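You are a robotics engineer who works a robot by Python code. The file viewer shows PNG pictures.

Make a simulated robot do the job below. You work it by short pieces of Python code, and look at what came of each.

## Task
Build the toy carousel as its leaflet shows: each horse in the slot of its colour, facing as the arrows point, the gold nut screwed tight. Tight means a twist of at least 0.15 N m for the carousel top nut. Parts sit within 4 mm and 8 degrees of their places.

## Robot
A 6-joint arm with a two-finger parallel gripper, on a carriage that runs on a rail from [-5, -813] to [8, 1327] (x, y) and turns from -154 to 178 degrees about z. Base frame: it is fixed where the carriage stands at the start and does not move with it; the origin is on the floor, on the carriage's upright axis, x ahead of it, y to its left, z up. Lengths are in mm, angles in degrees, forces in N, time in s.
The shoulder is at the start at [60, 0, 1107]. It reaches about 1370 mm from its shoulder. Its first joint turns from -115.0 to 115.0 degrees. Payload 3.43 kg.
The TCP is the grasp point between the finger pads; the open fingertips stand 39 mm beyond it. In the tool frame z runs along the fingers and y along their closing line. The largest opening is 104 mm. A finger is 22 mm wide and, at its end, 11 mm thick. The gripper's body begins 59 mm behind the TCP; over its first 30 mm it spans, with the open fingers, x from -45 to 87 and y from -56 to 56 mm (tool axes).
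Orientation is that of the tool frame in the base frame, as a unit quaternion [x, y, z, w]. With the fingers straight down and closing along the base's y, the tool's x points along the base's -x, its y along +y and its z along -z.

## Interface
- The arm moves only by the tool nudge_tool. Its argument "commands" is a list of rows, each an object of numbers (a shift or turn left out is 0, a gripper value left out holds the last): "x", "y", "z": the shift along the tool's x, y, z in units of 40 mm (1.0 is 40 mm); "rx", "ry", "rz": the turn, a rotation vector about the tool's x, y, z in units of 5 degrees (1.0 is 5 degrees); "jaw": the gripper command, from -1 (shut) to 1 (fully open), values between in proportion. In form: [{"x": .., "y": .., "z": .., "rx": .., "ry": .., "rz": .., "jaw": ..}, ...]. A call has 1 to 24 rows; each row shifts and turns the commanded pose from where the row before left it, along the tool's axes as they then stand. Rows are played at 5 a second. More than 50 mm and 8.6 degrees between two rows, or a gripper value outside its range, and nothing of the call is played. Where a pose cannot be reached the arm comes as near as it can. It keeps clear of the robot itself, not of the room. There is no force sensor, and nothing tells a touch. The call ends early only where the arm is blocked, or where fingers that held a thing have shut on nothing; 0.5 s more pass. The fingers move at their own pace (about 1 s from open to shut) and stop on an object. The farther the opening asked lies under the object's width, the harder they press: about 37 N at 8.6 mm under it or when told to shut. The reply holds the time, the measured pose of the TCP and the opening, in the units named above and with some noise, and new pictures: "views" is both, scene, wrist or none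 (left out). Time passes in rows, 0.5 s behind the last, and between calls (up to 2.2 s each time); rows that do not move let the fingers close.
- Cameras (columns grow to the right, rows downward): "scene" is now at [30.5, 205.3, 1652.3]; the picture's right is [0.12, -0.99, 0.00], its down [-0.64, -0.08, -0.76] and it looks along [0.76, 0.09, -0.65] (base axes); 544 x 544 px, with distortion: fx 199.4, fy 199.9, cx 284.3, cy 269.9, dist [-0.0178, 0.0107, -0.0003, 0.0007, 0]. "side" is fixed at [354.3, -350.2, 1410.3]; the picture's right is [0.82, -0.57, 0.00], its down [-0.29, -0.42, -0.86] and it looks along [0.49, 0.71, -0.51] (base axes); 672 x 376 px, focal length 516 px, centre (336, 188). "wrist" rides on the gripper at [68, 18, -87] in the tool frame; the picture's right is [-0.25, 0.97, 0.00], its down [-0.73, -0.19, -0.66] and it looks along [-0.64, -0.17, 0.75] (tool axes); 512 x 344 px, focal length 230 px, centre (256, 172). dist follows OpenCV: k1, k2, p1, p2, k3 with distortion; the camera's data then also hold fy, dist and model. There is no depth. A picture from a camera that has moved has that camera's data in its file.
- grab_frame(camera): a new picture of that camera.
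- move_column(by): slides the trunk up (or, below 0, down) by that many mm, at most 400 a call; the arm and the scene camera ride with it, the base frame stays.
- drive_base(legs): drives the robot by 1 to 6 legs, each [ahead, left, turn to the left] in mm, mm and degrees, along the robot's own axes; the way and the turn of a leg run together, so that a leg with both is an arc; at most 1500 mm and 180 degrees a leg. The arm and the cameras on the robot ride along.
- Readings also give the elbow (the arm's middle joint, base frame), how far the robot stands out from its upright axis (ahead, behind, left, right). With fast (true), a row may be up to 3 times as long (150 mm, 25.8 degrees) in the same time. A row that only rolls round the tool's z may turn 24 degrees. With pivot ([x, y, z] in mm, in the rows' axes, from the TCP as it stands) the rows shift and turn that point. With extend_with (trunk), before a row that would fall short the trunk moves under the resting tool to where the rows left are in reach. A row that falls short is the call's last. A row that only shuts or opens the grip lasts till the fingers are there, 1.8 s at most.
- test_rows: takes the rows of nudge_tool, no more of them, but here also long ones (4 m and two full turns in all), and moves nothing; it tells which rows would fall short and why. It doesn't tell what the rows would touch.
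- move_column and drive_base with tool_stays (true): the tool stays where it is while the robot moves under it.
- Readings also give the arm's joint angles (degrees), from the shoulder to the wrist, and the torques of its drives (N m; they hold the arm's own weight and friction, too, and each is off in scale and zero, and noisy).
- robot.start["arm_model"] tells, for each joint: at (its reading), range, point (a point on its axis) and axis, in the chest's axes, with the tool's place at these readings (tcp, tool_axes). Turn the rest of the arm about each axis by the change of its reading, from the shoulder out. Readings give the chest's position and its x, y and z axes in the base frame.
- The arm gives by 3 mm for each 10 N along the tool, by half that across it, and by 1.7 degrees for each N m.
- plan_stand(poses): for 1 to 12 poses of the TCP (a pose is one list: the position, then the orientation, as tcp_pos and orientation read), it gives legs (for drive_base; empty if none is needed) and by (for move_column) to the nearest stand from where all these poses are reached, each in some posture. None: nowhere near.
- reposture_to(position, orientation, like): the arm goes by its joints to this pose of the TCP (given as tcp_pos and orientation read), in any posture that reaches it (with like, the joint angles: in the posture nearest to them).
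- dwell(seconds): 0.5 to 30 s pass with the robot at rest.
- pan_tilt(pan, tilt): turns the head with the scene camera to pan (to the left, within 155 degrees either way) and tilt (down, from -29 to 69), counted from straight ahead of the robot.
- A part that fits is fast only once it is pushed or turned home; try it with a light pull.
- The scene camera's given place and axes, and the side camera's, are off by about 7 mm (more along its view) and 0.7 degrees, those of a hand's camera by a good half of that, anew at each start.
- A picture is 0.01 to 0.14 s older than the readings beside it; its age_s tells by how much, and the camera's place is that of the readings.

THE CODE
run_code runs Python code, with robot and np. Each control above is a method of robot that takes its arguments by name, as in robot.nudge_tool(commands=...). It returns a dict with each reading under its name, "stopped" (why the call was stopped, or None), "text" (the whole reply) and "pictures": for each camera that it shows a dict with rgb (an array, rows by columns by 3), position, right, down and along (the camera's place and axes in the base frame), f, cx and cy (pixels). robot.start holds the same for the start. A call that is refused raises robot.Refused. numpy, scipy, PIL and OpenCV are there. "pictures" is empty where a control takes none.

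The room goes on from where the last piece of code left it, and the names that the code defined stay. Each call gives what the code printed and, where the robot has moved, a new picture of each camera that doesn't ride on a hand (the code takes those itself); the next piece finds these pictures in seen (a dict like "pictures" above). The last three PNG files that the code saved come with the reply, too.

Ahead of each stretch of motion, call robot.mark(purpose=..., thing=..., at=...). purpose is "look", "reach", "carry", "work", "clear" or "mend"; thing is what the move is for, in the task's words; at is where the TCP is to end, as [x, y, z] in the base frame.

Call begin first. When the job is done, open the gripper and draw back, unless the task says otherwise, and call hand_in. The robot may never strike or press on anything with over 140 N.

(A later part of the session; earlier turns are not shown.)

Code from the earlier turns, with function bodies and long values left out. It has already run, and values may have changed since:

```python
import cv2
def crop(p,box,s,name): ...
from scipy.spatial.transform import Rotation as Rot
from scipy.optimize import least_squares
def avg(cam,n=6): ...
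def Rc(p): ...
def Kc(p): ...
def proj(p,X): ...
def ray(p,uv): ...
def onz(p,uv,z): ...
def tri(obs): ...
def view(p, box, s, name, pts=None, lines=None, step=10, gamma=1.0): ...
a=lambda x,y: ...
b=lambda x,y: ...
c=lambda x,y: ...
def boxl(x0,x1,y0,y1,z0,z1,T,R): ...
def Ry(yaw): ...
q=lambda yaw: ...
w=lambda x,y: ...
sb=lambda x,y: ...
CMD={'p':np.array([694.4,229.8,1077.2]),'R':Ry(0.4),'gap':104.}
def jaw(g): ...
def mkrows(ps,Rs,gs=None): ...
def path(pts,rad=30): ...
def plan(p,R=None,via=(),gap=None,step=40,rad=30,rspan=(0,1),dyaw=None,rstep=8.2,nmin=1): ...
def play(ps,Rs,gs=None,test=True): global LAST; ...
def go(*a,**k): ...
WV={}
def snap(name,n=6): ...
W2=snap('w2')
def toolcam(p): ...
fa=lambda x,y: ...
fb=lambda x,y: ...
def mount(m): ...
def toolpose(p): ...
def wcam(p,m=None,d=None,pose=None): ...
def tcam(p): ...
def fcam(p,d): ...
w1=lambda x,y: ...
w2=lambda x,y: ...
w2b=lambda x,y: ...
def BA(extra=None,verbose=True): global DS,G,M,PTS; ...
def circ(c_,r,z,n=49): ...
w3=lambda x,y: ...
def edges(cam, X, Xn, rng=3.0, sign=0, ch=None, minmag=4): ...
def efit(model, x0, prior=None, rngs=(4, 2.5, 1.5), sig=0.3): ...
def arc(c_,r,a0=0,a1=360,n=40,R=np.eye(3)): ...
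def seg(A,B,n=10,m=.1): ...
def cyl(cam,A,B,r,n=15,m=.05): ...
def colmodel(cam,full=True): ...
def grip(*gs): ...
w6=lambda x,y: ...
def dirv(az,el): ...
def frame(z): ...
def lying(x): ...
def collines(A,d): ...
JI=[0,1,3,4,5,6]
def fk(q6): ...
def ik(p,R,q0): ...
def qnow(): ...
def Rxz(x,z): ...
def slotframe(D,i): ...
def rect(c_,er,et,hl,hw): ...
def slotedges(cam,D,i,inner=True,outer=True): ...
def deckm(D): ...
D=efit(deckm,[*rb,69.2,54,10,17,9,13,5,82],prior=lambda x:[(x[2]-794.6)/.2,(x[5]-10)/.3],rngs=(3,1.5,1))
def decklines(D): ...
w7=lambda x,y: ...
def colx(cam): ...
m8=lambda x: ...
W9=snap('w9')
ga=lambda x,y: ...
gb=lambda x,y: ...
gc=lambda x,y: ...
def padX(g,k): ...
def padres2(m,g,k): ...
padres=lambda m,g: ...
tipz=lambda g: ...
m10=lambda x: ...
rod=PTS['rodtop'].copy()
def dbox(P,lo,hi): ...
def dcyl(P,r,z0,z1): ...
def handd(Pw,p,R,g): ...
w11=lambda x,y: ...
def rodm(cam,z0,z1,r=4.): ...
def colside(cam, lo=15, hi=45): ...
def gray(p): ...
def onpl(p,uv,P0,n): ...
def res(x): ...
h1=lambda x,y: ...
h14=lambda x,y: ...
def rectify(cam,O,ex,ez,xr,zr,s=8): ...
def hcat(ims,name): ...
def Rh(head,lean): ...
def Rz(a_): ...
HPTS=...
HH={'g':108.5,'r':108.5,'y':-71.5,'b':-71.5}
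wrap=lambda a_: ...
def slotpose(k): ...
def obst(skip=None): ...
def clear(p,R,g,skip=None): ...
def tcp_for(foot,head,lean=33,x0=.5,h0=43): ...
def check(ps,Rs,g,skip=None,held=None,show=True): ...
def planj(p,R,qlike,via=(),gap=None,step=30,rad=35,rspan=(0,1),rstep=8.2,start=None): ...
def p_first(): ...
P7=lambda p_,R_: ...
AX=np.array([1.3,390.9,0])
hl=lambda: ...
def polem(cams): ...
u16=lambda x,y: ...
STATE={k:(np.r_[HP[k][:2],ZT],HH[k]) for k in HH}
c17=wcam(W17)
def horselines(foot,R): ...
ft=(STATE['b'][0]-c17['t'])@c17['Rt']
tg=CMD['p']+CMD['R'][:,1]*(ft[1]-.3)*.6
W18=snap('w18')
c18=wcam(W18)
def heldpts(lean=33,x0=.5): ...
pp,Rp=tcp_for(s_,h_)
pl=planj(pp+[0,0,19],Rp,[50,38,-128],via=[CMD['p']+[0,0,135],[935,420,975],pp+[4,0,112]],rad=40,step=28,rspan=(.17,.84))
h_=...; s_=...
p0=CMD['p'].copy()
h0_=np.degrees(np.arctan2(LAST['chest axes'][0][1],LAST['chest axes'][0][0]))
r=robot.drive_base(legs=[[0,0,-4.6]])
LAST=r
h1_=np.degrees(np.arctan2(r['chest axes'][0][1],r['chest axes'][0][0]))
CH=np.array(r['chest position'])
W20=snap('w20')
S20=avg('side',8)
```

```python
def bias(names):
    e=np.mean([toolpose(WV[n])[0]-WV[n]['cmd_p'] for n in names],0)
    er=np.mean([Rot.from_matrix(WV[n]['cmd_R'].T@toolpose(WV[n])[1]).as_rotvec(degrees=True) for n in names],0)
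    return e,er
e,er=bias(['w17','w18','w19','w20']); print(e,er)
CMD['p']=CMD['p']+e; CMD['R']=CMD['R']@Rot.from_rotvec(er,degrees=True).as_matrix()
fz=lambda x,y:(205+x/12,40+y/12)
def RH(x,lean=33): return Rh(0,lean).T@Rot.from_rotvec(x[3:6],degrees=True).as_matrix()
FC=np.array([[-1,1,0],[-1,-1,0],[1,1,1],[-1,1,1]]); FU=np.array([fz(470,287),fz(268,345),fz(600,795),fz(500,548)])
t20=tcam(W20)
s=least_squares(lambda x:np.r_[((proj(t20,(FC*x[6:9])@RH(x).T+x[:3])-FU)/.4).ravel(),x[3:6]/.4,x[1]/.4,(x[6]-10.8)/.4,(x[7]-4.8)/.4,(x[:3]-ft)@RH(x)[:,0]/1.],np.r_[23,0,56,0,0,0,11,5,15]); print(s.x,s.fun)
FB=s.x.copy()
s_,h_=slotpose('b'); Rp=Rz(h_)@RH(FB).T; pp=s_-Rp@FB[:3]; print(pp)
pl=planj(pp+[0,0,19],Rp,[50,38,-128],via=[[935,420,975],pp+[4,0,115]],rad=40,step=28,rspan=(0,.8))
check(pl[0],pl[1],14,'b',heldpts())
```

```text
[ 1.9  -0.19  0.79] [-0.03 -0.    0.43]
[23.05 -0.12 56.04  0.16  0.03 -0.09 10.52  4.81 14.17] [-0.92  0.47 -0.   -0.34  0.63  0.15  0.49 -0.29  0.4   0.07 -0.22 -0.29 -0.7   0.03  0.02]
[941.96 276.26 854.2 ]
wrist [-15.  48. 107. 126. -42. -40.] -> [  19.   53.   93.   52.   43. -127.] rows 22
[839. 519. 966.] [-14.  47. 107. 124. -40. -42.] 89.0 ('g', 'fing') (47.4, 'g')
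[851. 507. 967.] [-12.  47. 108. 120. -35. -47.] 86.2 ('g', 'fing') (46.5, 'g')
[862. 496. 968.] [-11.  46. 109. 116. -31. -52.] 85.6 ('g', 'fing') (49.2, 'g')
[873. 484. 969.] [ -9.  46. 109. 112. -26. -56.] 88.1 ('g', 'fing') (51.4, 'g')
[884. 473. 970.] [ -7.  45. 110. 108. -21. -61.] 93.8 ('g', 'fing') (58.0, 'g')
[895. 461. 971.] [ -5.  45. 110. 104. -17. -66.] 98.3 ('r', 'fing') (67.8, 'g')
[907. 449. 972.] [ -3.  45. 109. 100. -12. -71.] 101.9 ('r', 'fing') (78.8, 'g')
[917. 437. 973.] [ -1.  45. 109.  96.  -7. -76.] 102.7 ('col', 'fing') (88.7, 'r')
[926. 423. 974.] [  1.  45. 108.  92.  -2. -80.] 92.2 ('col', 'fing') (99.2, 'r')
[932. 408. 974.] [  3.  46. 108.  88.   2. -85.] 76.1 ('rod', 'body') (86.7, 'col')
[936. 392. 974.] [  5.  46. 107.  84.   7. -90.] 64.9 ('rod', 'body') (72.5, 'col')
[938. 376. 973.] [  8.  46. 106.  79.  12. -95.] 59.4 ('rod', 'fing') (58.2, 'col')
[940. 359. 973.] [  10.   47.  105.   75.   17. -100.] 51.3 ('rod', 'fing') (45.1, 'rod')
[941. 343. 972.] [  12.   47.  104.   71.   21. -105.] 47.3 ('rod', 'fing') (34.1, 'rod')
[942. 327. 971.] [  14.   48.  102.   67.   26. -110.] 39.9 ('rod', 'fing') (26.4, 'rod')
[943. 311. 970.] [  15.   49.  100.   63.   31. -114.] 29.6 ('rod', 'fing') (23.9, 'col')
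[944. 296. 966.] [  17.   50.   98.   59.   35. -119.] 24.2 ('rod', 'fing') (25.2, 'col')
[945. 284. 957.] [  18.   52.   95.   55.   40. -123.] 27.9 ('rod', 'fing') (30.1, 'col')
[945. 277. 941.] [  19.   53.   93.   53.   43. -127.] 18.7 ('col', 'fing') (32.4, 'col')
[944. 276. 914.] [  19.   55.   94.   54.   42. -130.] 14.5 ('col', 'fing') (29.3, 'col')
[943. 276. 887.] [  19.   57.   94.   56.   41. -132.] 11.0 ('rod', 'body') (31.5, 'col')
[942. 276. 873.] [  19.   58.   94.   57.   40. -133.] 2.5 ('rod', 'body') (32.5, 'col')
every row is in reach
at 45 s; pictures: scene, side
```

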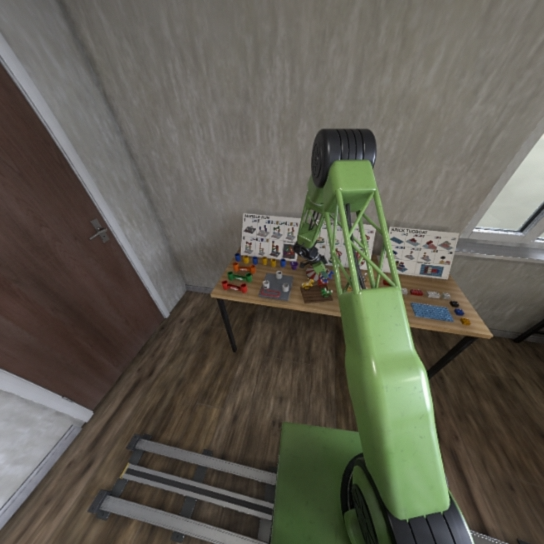

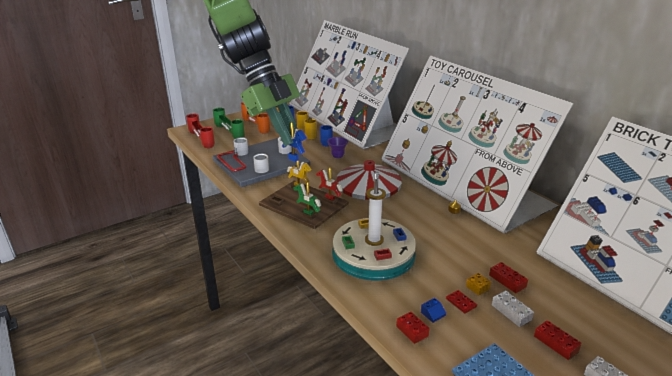

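```python
robot.mark(purpose='carry',thing='blue horse',at=list(pp))
play(*pl)
W21=snap('w21'); S21=avg('side',8); c21=wcam(W21)
def footlines(F,t=np.zeros(3),R=np.eye(3)): return boxl(-F[6],F[6],-F[7],F[7],0,F[8],t+R@F[:3],R@RH(F,F[9] if len(F)>9 else 33))
view(c21,(0,0,512,344),2.5,'a.png',step=20,lines=decklines(D),gamma=.8)
view(c21,(205,30,285,120),12,'b.png',gamma=.6)
view(fcam(S21,DS),(320,130,460,280),7,'c.png')
```

```text
t 49.6 n 22 cmd [941.96 276.26 873.2 ] err [-0.06  0.14  0.7 ] [-0.06  0.28  0.08] gap 14.1 
  q [18.7, 57.8, 0.0, 93.5, 56.4, 40.5, -132.5] tau [4.15, -62.51, 1.95, -11.52, -0.24, 0.25, 0.97] chest [1.3, 391.1, 1106.9]
w21 cam in cmd tool [ 66.33  16.85 -86.82] rot [-0.33  0.2   0.23]
at 50 s; pictures: scene, side, a.png, b.png, c.png
```

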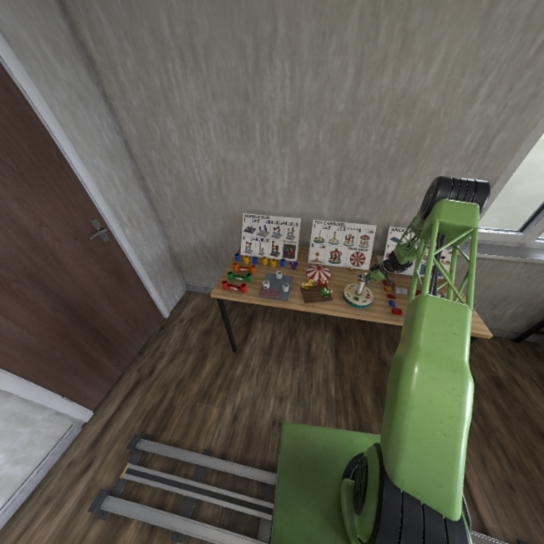

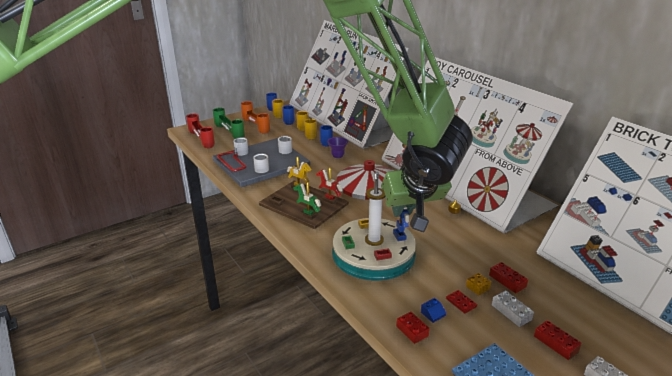

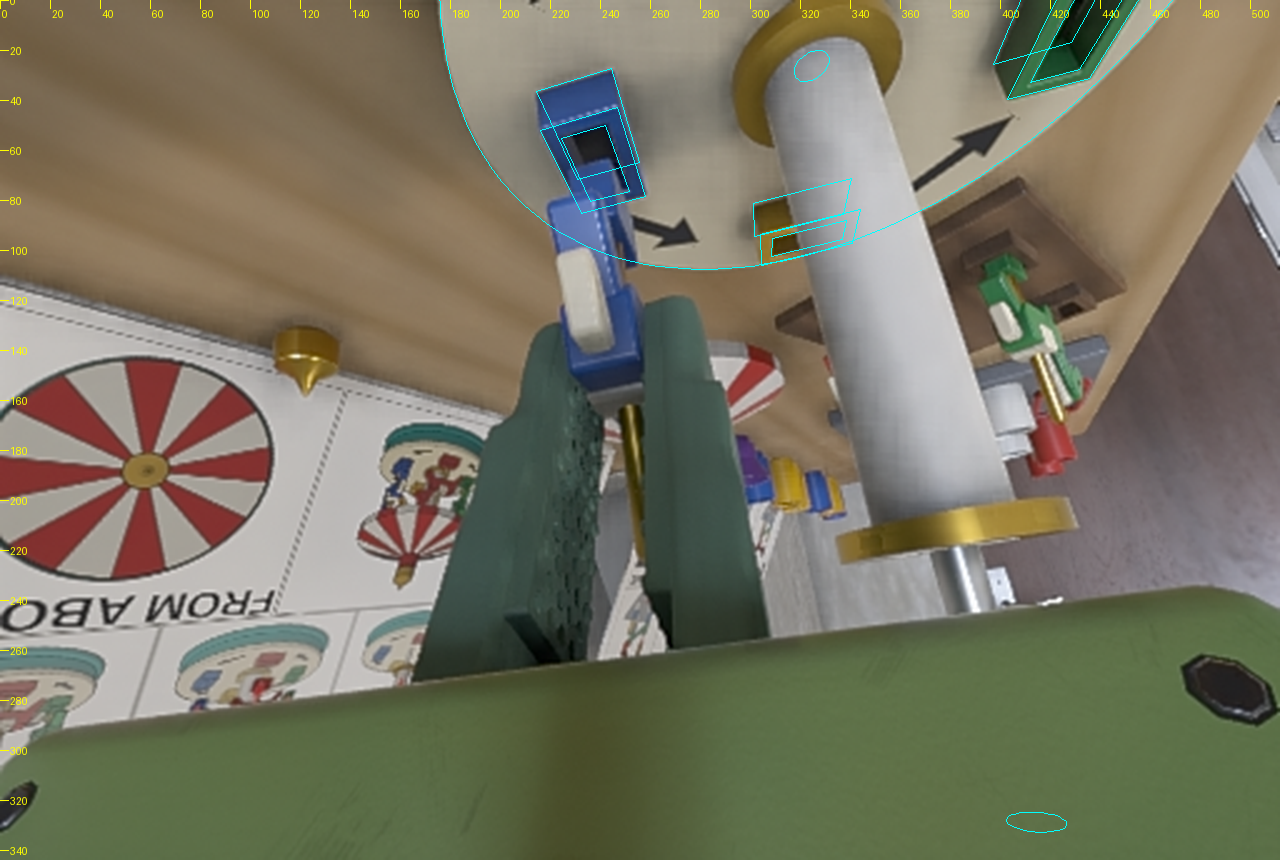

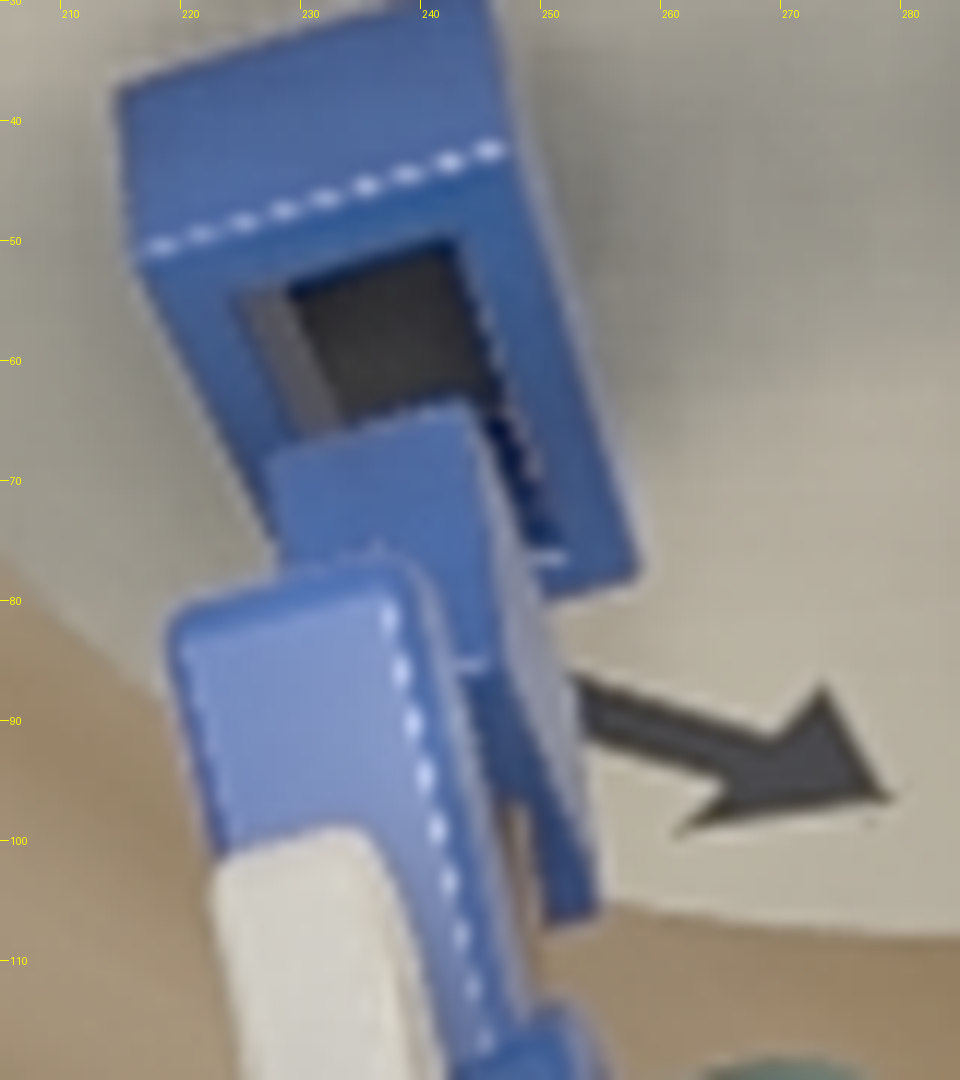

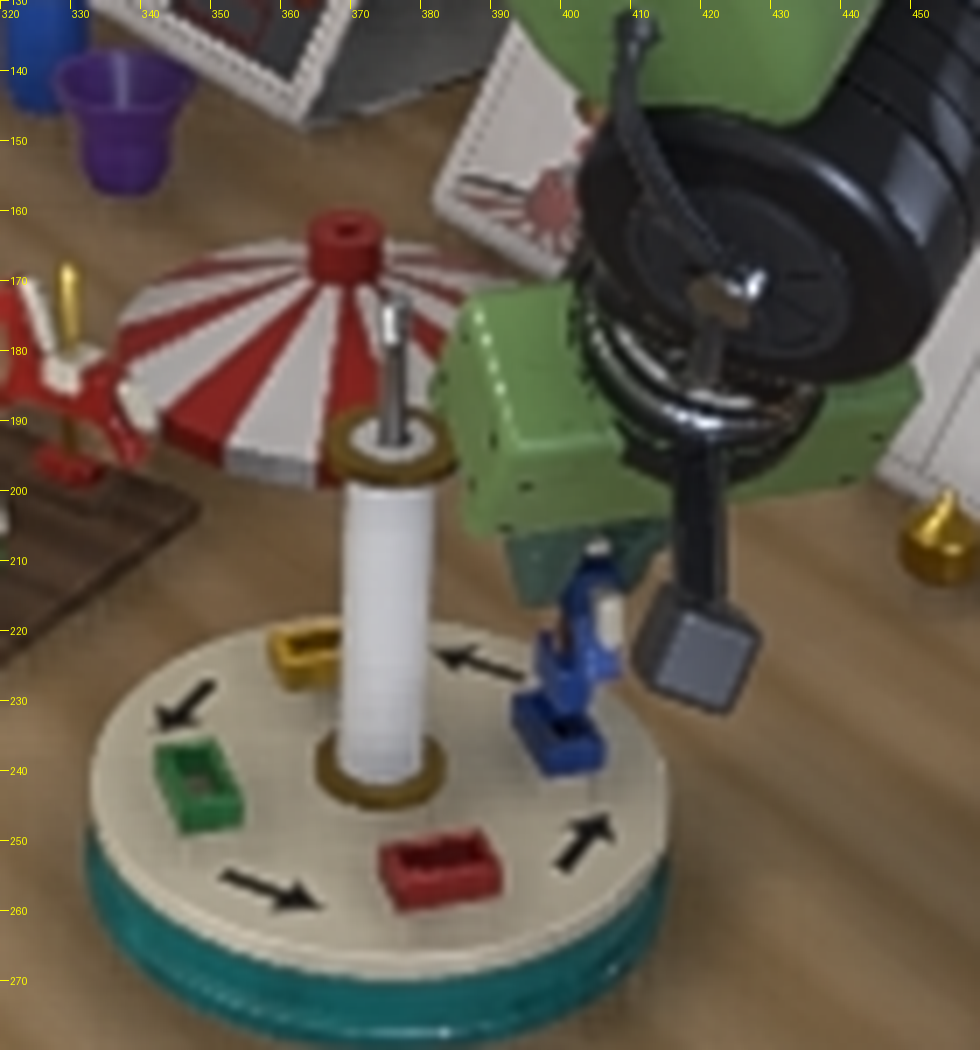

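```python
MASKH=np.zeros((344,512),np.uint8)
cv2.fillPoly(MASKH,[np.array([(225,67),(245,61),(253,84),(256,104),(258,116),(279,116),(292,150),(310,255),(512,230),(512,344),(0,344),(0,290),(163,272),(192,170),(210,130),(219,126),(216,80),(225,77)],np.int32)],1)
MASKH=cv2.dilate(MASKH,np.ones((3,3),np.uint8))
def visible(cam,X,mask,others=()):
    u=proj(cam,X); ui=np.clip(u.astype(int),0,[511,343]); ok=(mask[ui[:,1],ui[:,0]]==0)&(u[:,0]>3)&(u[:,0]<509)&(u[:,1]>3)&(((X-cam['position'])@cam['along'])>20)
    v=X[:,:2]-cam['position'][:2]; L=np.linalg.norm(v,axis=1); v=v/L[:,None]
    for c_,r_ in [(rod[:2],15)]+list(others):
        w_=np.array(c_)-cam['position'][:2]; ok&=~((np.abs(v[:,0]*w_[1]-v[:,1]*w_[0])<r_)&(v@w_<L+5))
    return ok
def deckfeat(cam,D):
    o=[]
    for i in range(4): o+=slotedges(cam,D,i)
    o.append((cam,*arc(D[:3],D[10],0,360,120)))
    return o
def deckvis(cam,D,mask,others=()):
    V=[visible(cam,X,mask,others) for _,X,_ in deckfeat(cam,D)]
    X=deckfeat(cam,D)[-1][1]; V[-1]&=((X-D[:3])*(cam['position']-X))[:,:2].sum(1)<0
    return V
def locate(W,mask=MASKH,others=(),rngs=(3,2,1.2)):
    W['d']=np.zeros(6); V=deckvis(wcam(W),D,mask,others)
    m=lambda x:[(c_,X[v],Xn[v]) for (c_,X,Xn),v in zip(deckfeat(wcam(W,d=x),D),V) if v.any()]
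    W['d']=efit(m,np.zeros(6),prior=lambda x:np.repeat(x/[1.5,1.5,1.5,.15,.15,.15]/3,9),rngs=rngs)
    return wcam(W),m(W['d'])
# refine the deck's own measures together with the views
Z=np.zeros((344,512),np.uint8); Z[105:]=1
VS=[(W2,Z,()),(W21,MASKH,()),(W20,MASKH,()),(W9,MASKH,[((935,315),22),((970,345),24)])]
VV=[deckvis(wcam(W_),D,m_,o_) for W_,m_,o_ in VS]
def mj(x):
    Dn=np.r_[D[:3],x[:8]]; o=[]
    for j,((W_,_,_),V) in enumerate(zip(VS,VV)):
        o+=[(c_,X[v],Xn[v]) for (c_,X,Xn),v in zip(deckfeat(wcam(W_,d=x[8+6*j:14+6*j]),Dn),V) if v.any()]
    return o
xj=efit(mj,np.r_[D[3:],np.zeros(24)],prior=lambda x:np.repeat((x[8:].reshape(-1,6)/[.8,.8,.8,.12,.12,.12]).ravel()/3,9),rngs=(2.5,1.5,1.2))
D=np.r_[D[:3],xj[:8]]
c21,mm=locate(W21)
def rel(cam,F,k):
    s_,h_=slotpose(k); fw=cam['t']+cam['Rt']@F[:3]; Rw=cam['Rt']@RH(F,F[9] if len(F)>9 else 33)
    e=(fw-s_)@Rz(h_); er=Rot.from_matrix(Rz(h_).T@Rw).as_rotvec(degrees=True); print('foot in slot frame (along, left, up)',e,'rot',er); return e,er
e,er=rel(c21,FB,'b')
view(c21,(205,20,285,110),12,'b.png',gamma=.6,lines=decklines(D)+footlines(FB,c21['t'],c21['Rt']))
view(fcam(S21,DS),(385,205,420,245),24,'c.png',lines=decklines(D)+footlines(FB,c21['t'],c21['Rt']),step=5)
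```

```text
fit [69.35 54.   10.96 14.65  8.88 11.32  5.4  82.34 -0.26 -0.02 -0.32  0.12 -0.03  0.11 -0.24 -0.18  0.23 -0.1  -0.22 -0.06  0.74 -0.72  0.71  0.04
  0.   -0.    0.59 -0.34  0.9   0.09 -0.05  0.02] +- [0.09 0.1  0.1  0.1  0.05 0.07 0.04 0.15 0.4  0.4  0.58 0.09 0.09 0.09 0.15 0.25 0.24 0.07 0.07 0.09 0.45 0.61 0.57 0.08 0.1  0.1  0.27 0.21 0.28
 0.09 0.09 0.11] n 700 med 0.1
fit [-0.31 -0.2   0.28 -0.12 -0.25 -0.08] +- [0.16 0.12 0.11 0.06 0.07 0.08] n 162 med 0.09
foot in slot frame (along, left, up) [ 0.38  0.05 19.69] rot [ 0.13  0.22 -0.06]
at 50 s; pictures: b.png, c.png
```

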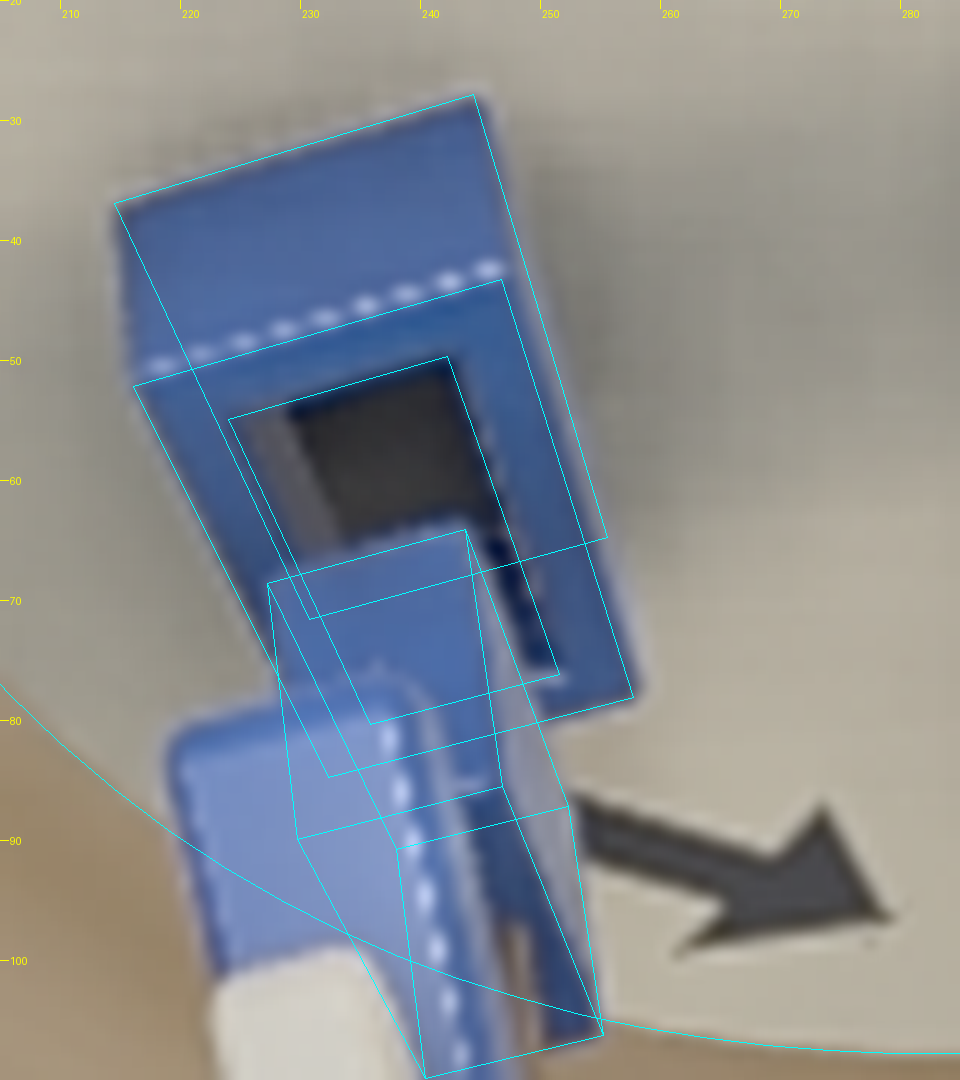

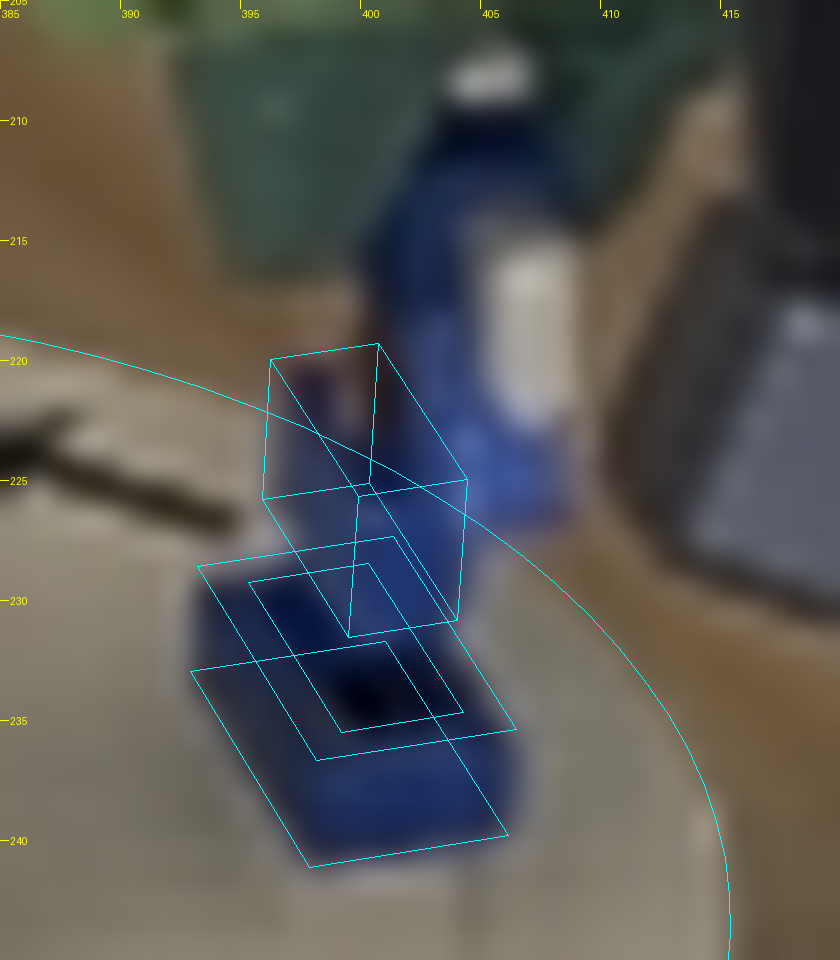

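```python
def jac(q):
    p0,_,_=fk(q); return np.array([(fk(q+np.eye(6)[i]*.01)[0]-p0)/np.radians(.01)/1000 for i in range(6)])
def force(tau0):
    J=jac(qnow()); dt=np.array(LAST['joint torques'])[JI]-tau0; wv=1/np.array([.5,.8,.5,.15,.15,.1])
    F=-np.linalg.lstsq(J*wv[:,None],dt*wv,rcond=None)[0]; print('force on hand ~',F.round(1)); return F
def tau(): return np.array(LAST['joint torques'])[JI]
TAU0=tau()
s_,h_=slotpose('b')
go(CMD['p']+Rz(h_)@np.array([-e[0],-e[1],7.5-e[2]]),step=4.5)
W22=snap('w22'); c22,mm=locate(W22); e,er=rel(c22,FB,'b'); force(TAU0)
view(c22,(205,30,285,120),12,'b.png',gamma=.6,lines=footlines(FB,c22['t'],c22['Rt'])[1:2])
```

```text
t 50.6 n 4 cmd [941.87 275.88 861.02] err [ 0.73 -1.08  2.28] [-0.06  0.28  0.08] gap 14.1 
  q [18.8, 58.5, 0.0, 93.4, 56.9, 40.2, -133.3] tau [4.61, -61.53, 2.54, -11.84, -0.33, 0.19, 0.86] chest [1.5, 391.1, 1106.9]
w22 cam in cmd tool [ 66.79  17.26 -89.38] rot [-0.26  0.23  0.07]
fit [ 0.37  0.61  0.5   0.01 -0.12 -0.13] +- [0.16 0.12 0.1  0.06 0.07 0.08] n 154 med 0.08
foot in slot frame (along, left, up) [-0.27 -0.66  9.47] rot [ 0.15  0.17 -0.02]
force on hand ~ [-0.1  0.4  0.7]
at 51 s; pictures: scene, side, b.png
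```

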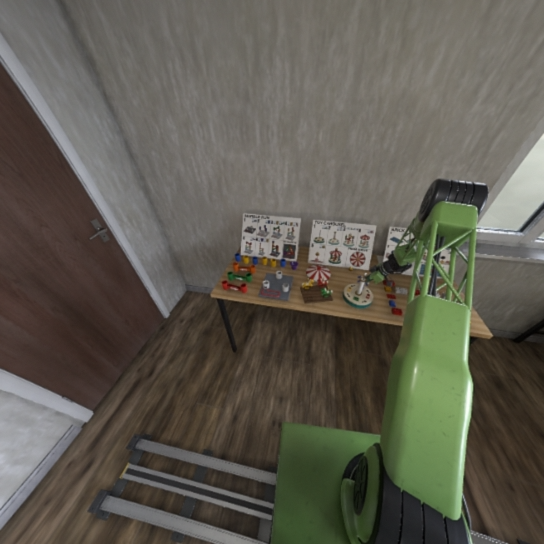

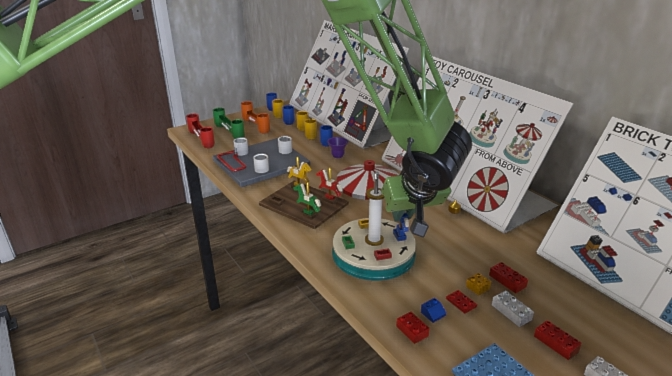

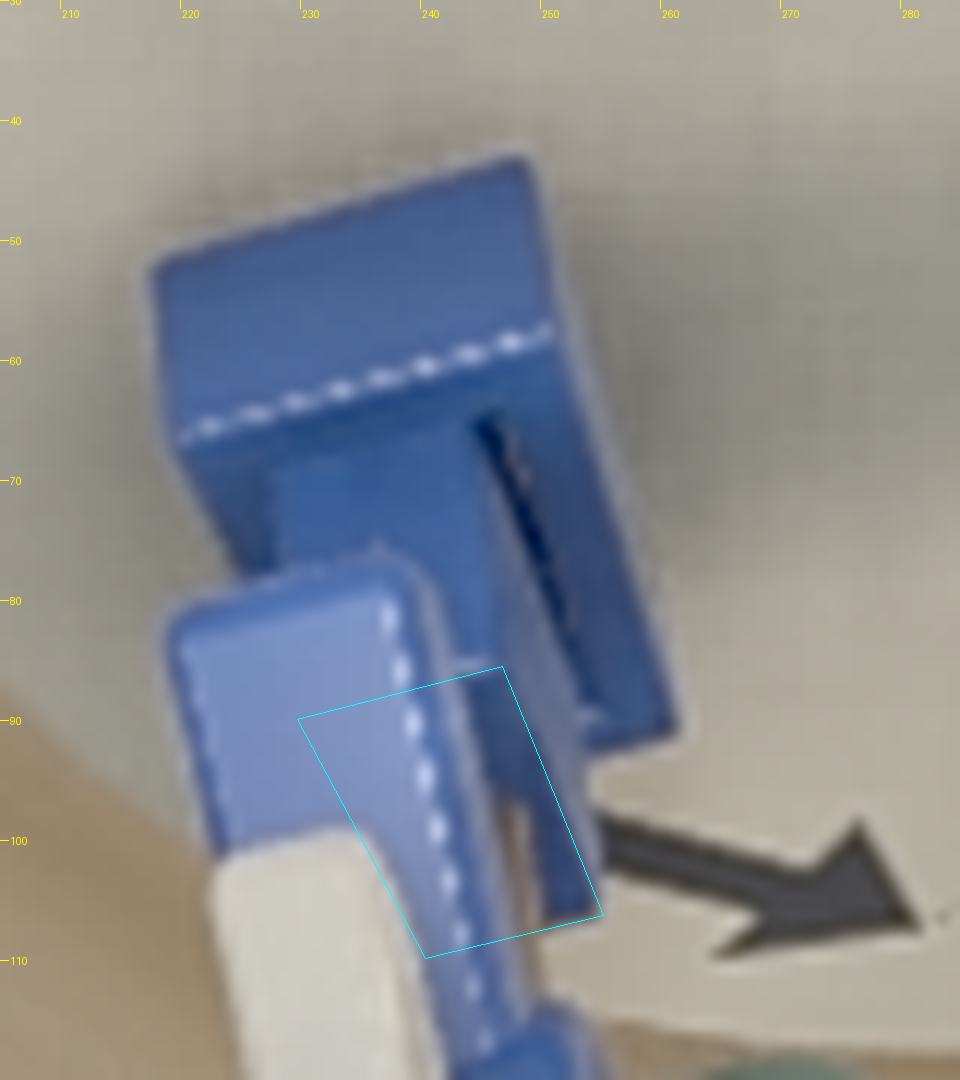

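```python
robot.mark(purpose='work',thing='blue horse',at=list(pp))
go(CMD['p']+Rz(h_)@np.array([.2,.5,-12.5]),step=4.5)
W23=snap('w23'); c23,mm=locate(W23); e,er=rel(c23,FB,'b'); force(TAU0)
view(c23,(205,40,285,130),12,'b.png',gamma=.6,lines=footlines(FB,c23['t'],c23['Rt'])[1:2])
S23=avg('side',6); view(fcam(S23,DS),(320,130,460,280),7,'c.png')
```

```text
t 51.5 n 4 cmd [941.47 276.24 848.52] err [ 1.03 -0.84  4.78] [ 0.33 -0.02  0.01] gap 14.1 
  q [18.8, 59.3, 0.0, 93.3, 58.0, 40.1, -134.5] tau [7.41, -51.36, 2.53, -7.41, -1.89, -1.16, 1.3] chest [1.0, 391.3, 1107.1]
w23 cam in cmd tool [ 65.81  18.1  -90.41] rot [-0.09 -0.21  0.13]
fit [ 0.51  0.29  1.   -0.04 -0.02 -0.05] +- [0.14 0.12 0.1  0.06 0.06 0.08] n 159 med 0.08
foot in slot frame (along, left, up) [ 0.46 -0.31 -0.1 ] rot [ 0.11 -0.18 -0.08]
force on hand ~ [ 3.6  3.8 12.5]
at 52 s; pictures: scene, side, b.png, c.png
```

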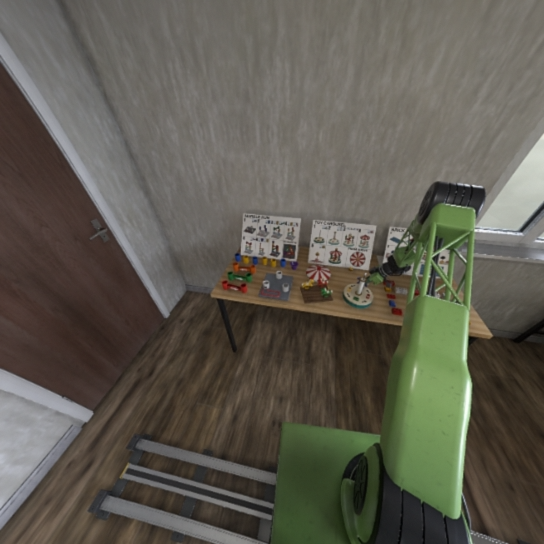

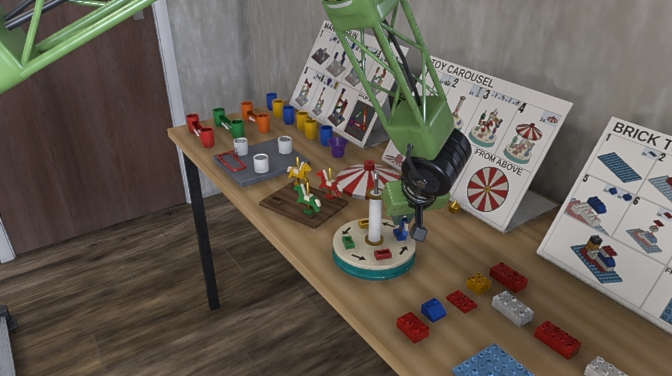

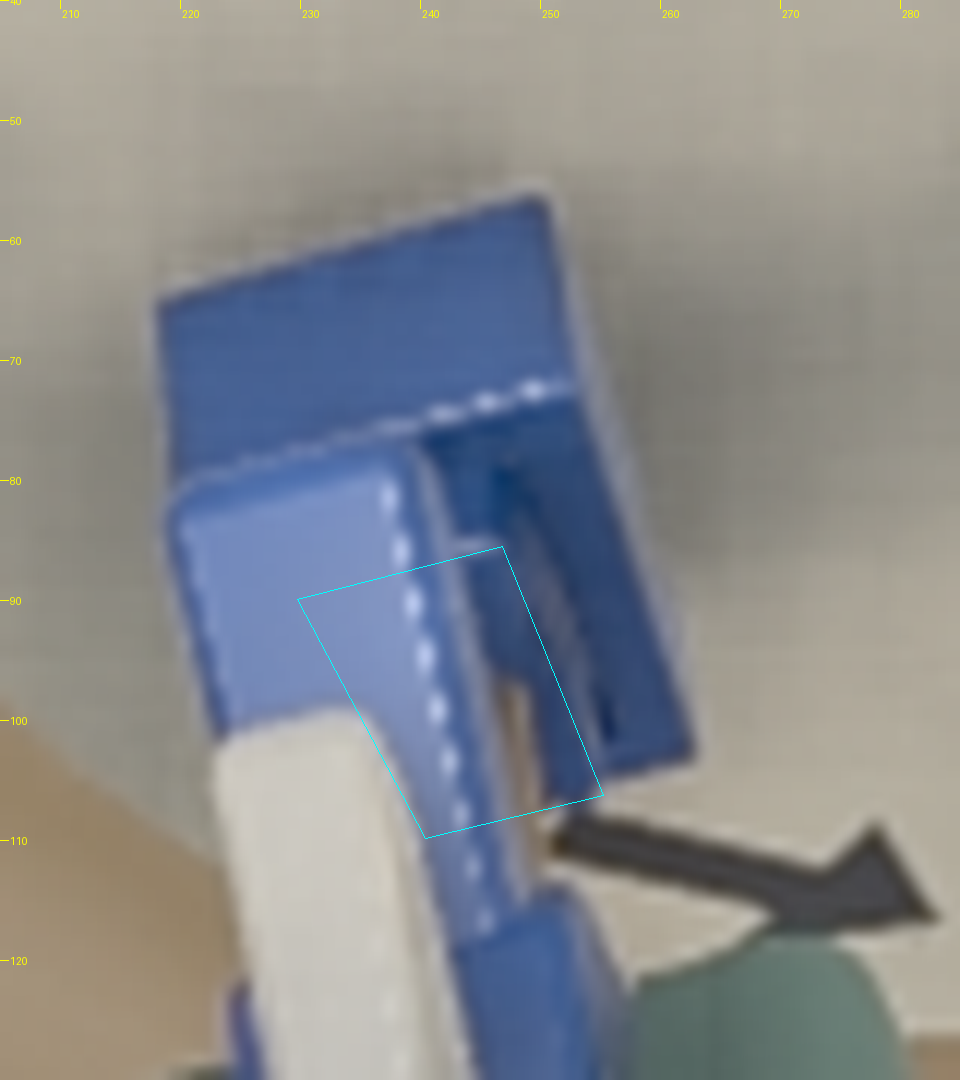

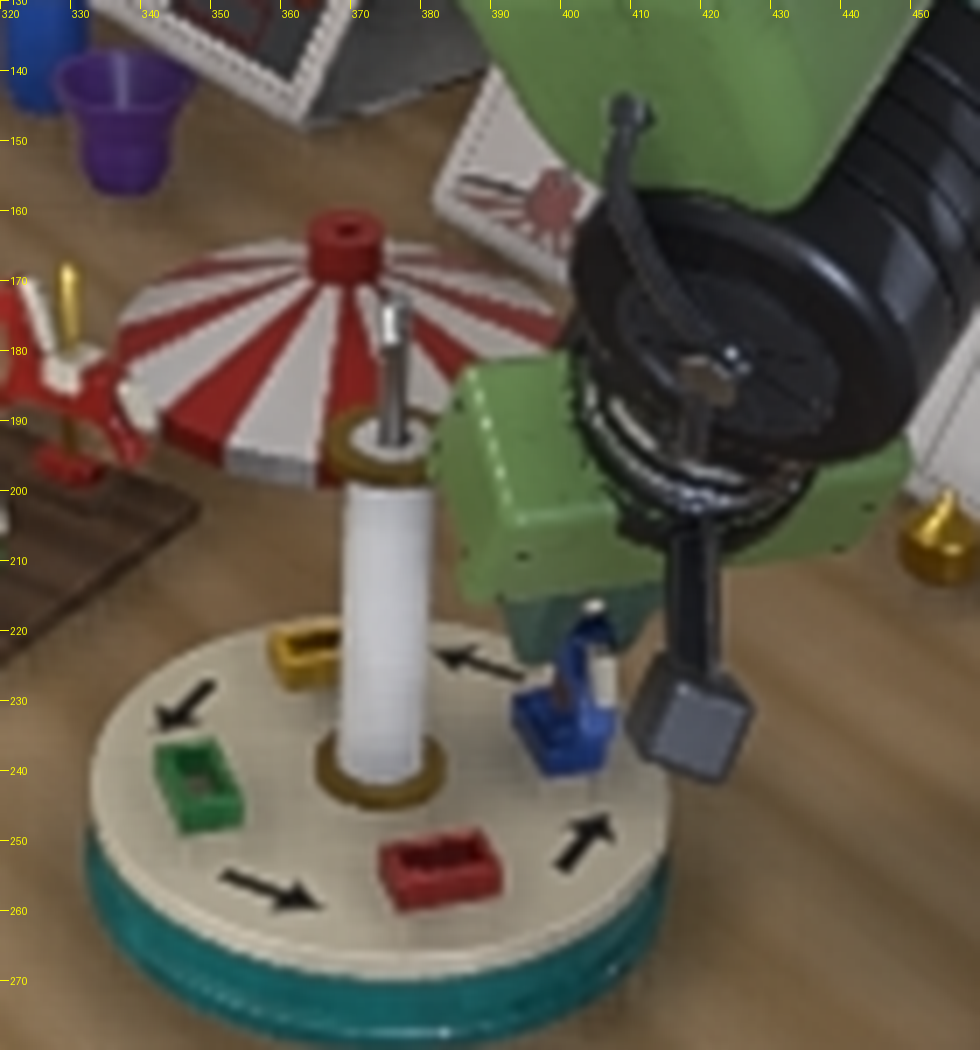

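```python
robot.mark(purpose='work',thing='blue horse',at=list(pp))
go([941.9,276.2,855.8],step=4)
W24=snap('w24'); c24,mm=locate(W24); e,er=rel(c24,FB,'b'); force(TAU0)
view(c24,(205,40,285,130),12,'b.png',gamma=.6,lines=footlines(FB,c24['t'],c24['Rt'])[1:2])
```

```text
t 52.4 n 3 cmd [941.9 276.2 855.8] err [-0.1  0.2  0.9] [-0.03  0.04  0.02] gap 14.1 
  q [18.7, 59.0, 0.0, 93.5, 57.9, 39.8, -134.3] tau [5.22, -63.27, 2.8, -10.49, -0.73, 0.22, 0.95] chest [1.6, 391.1, 1106.8]
w24 cam in cmd tool [ 67.2   17.37 -86.32] rot [-0.15  0.1   0.14]
fit [-0.4   0.04 -0.04 -0.04 -0.14 -0.05] +- [0.15 0.12 0.1  0.06 0.07 0.08] n 157 med 0.08
foot in slot frame (along, left, up) [0.47 0.38 1.78] rot [ 0.06  0.08 -0.05]
force on hand ~ [ 2.6  1.3 -0.7]
at 52 s; pictures: scene, side, b.png
```

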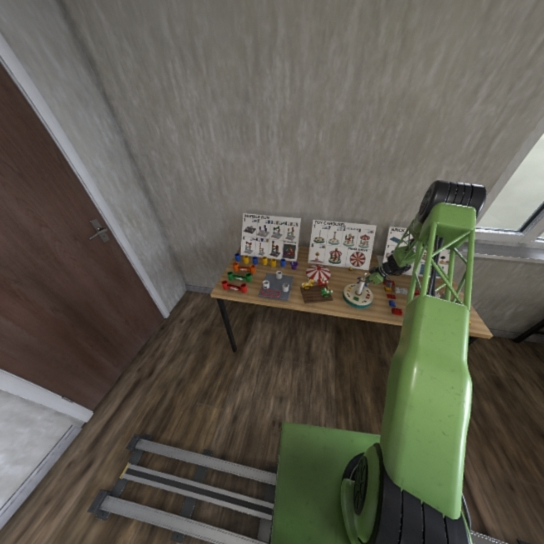

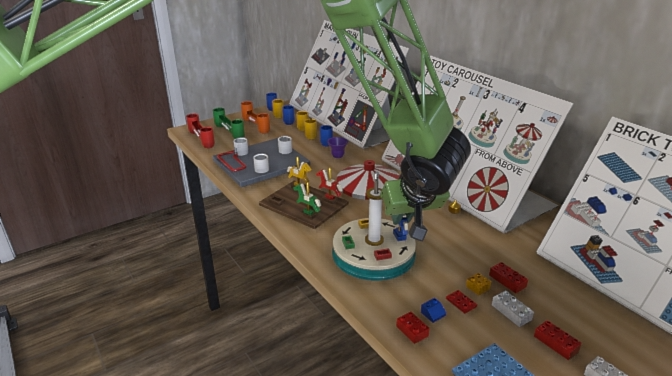

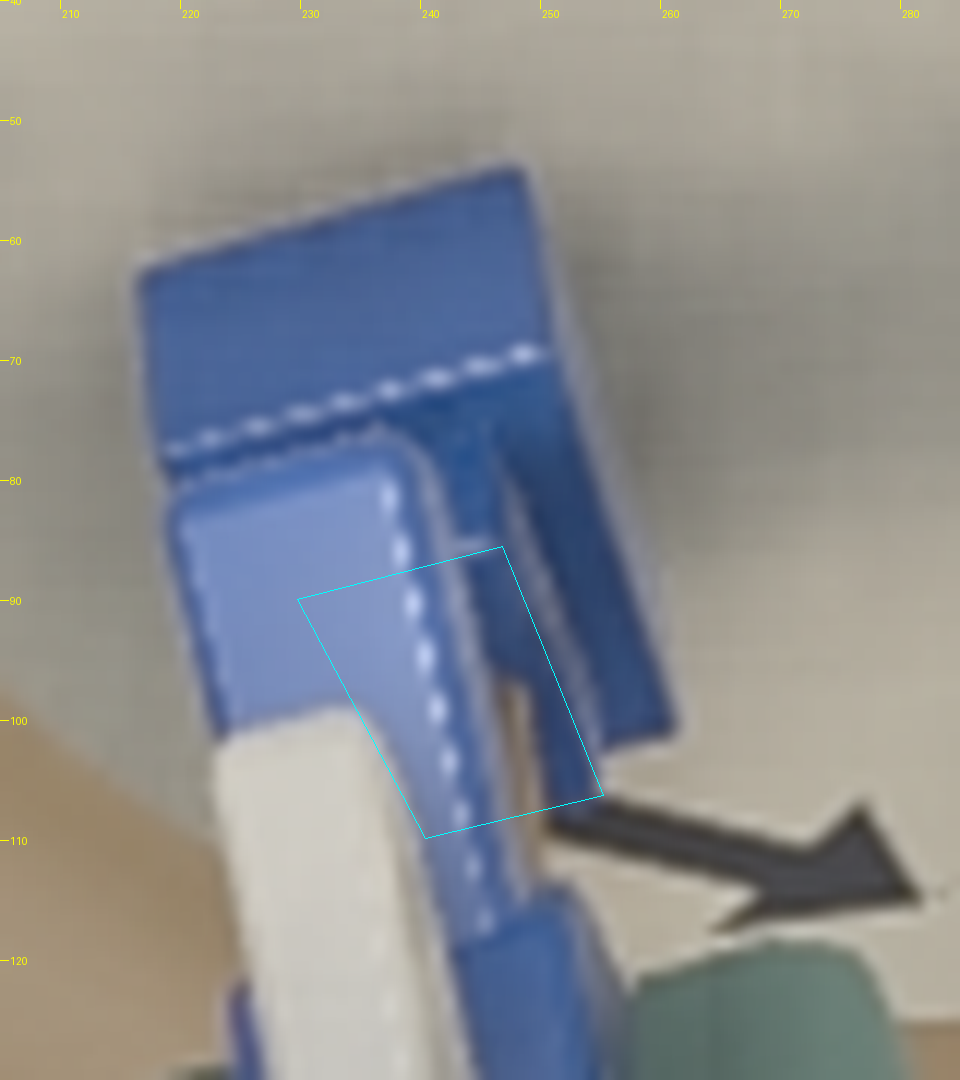

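```python
robot.mark(purpose='work',thing='blue horse',at=list(pp))
go(CMD['p']+Rz(h_)@np.array([-.2,-.1,9.5]),step=6)
W25=snap('w25',4); c25,mm=locate(W25); e,er=rel(c25,FB,'b'); force(TAU0)
assert abs(e[0])<1.2 and abs(e[1])<1.2
go([941.8,276.3,842.5],step=5)
W26=snap('w26',4); c26,mm=locate(W26); e,er=rel(c26,FB,'b'); force(TAU0)
view(c26,(205,40,285,130),12,'b.png',gamma=.6,lines=footlines(FB,c26['t'],c26['Rt'])[1:2])
```

```text
t 53.3 n 3 cmd [941.92 275.98 865.3 ] err [ 0.78 -1.18  1.  ] [-0.08  0.18 -0.12] gap 14.1 
  q [18.8, 58.2, 0.0, 93.6, 56.8, 40.2, -133.2] tau [3.48, -62.02, 2.56, -11.83, -0.31, 0.35, 0.89] chest [1.4, 391.1, 1106.9]
w25 cam in cmd tool [ 68.69  17.46 -88.36] rot [-0.18  0.19  0.38]
fit [-1.25  0.15  1.05 -0.1  -0.19  0.13] +- [0.16 0.12 0.1  0.06 0.07 0.08] n 153 med 0.08
foot in slot frame (along, left, up) [-1.79  0.47 12.73] rot [ 0.14  0.22 -0.05]
force on hand ~ [-0.2 -0.7  0.4]
Traceback (most recent call last):
  File "code51", line 5, in <module>
    assert abs(e[0])<1.2 and abs(e[1])<1.2
           ^^^^^^^^^^^^^^^^^^^^^^^^^^^^^^^
AssertionError
at 53 s; pictures: scene, side
```

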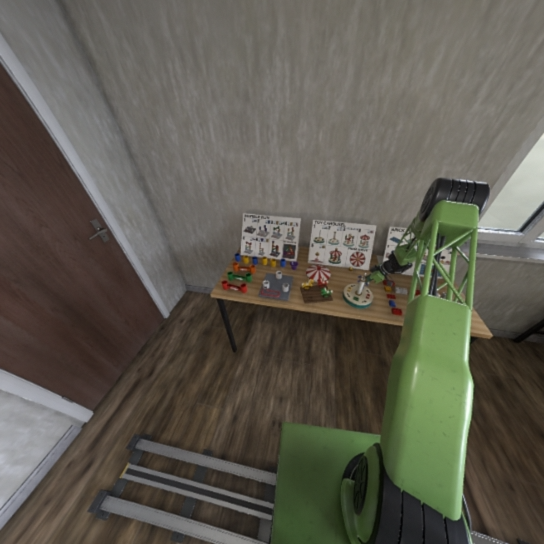

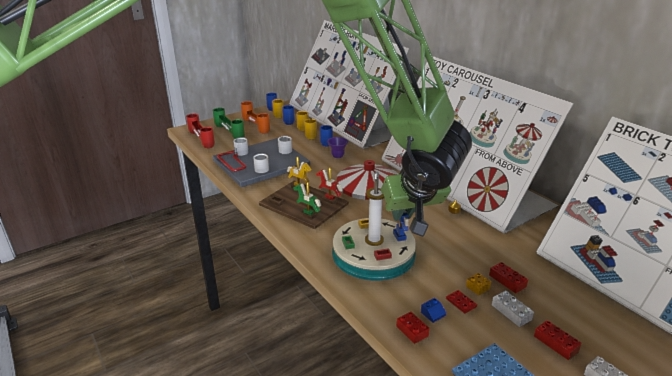

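```python
def step_to(k,e,h,gain=1.,step=5):
    s_,h_=slotpose(k); return go(CMD['p']+Rz(h_)@np.array([-e[0]*gain,-e[1]*gain,h-e[2]]),step=step)
def meas(k,F,name,others=()):
    W=snap(name,4); c_,mm=locate(W,others=others); e,er=rel(c_,F,k); f=force(TAU0)
    view(c_,(205,30,285,120),12,'b.png',gamma=.6,lines=footlines(F,c_['t'],c_['Rt'])[1:2]); return e,er,f
step_to('b',e,9.5,.85)
e,er,f=meas('b',FB,'w26')
```

```text
t 53.9 n 1 cmd [942.83 277.26 862.07] err [-1.63 -1.06  1.83] [-0.15  0.22  0.05] gap 14.1 
  q [18.7, 58.5, 0.0, 93.5, 57.0, 40.1, -133.4] tau [4.23, -62.27, 2.67, -10.79, -0.3, 0.18, 0.84] chest [1.3, 391.1, 1106.9]
w26 cam in cmd tool [ 67.98  18.99 -88.31] rot [-0.28  0.24  0.19]
fit [ 0.52 -0.15  0.59 -0.03 -0.23  0.01] +- [0.16 0.13 0.11 0.06 0.07 0.08] n 157 med 0.08
foot in slot frame (along, left, up) [0.06 0.4  9.59] rot [0.11 0.18 0.03]
force on hand ~ [0.5 0.1 0.5]
at 54 s; pictures: scene, side, b.png
```

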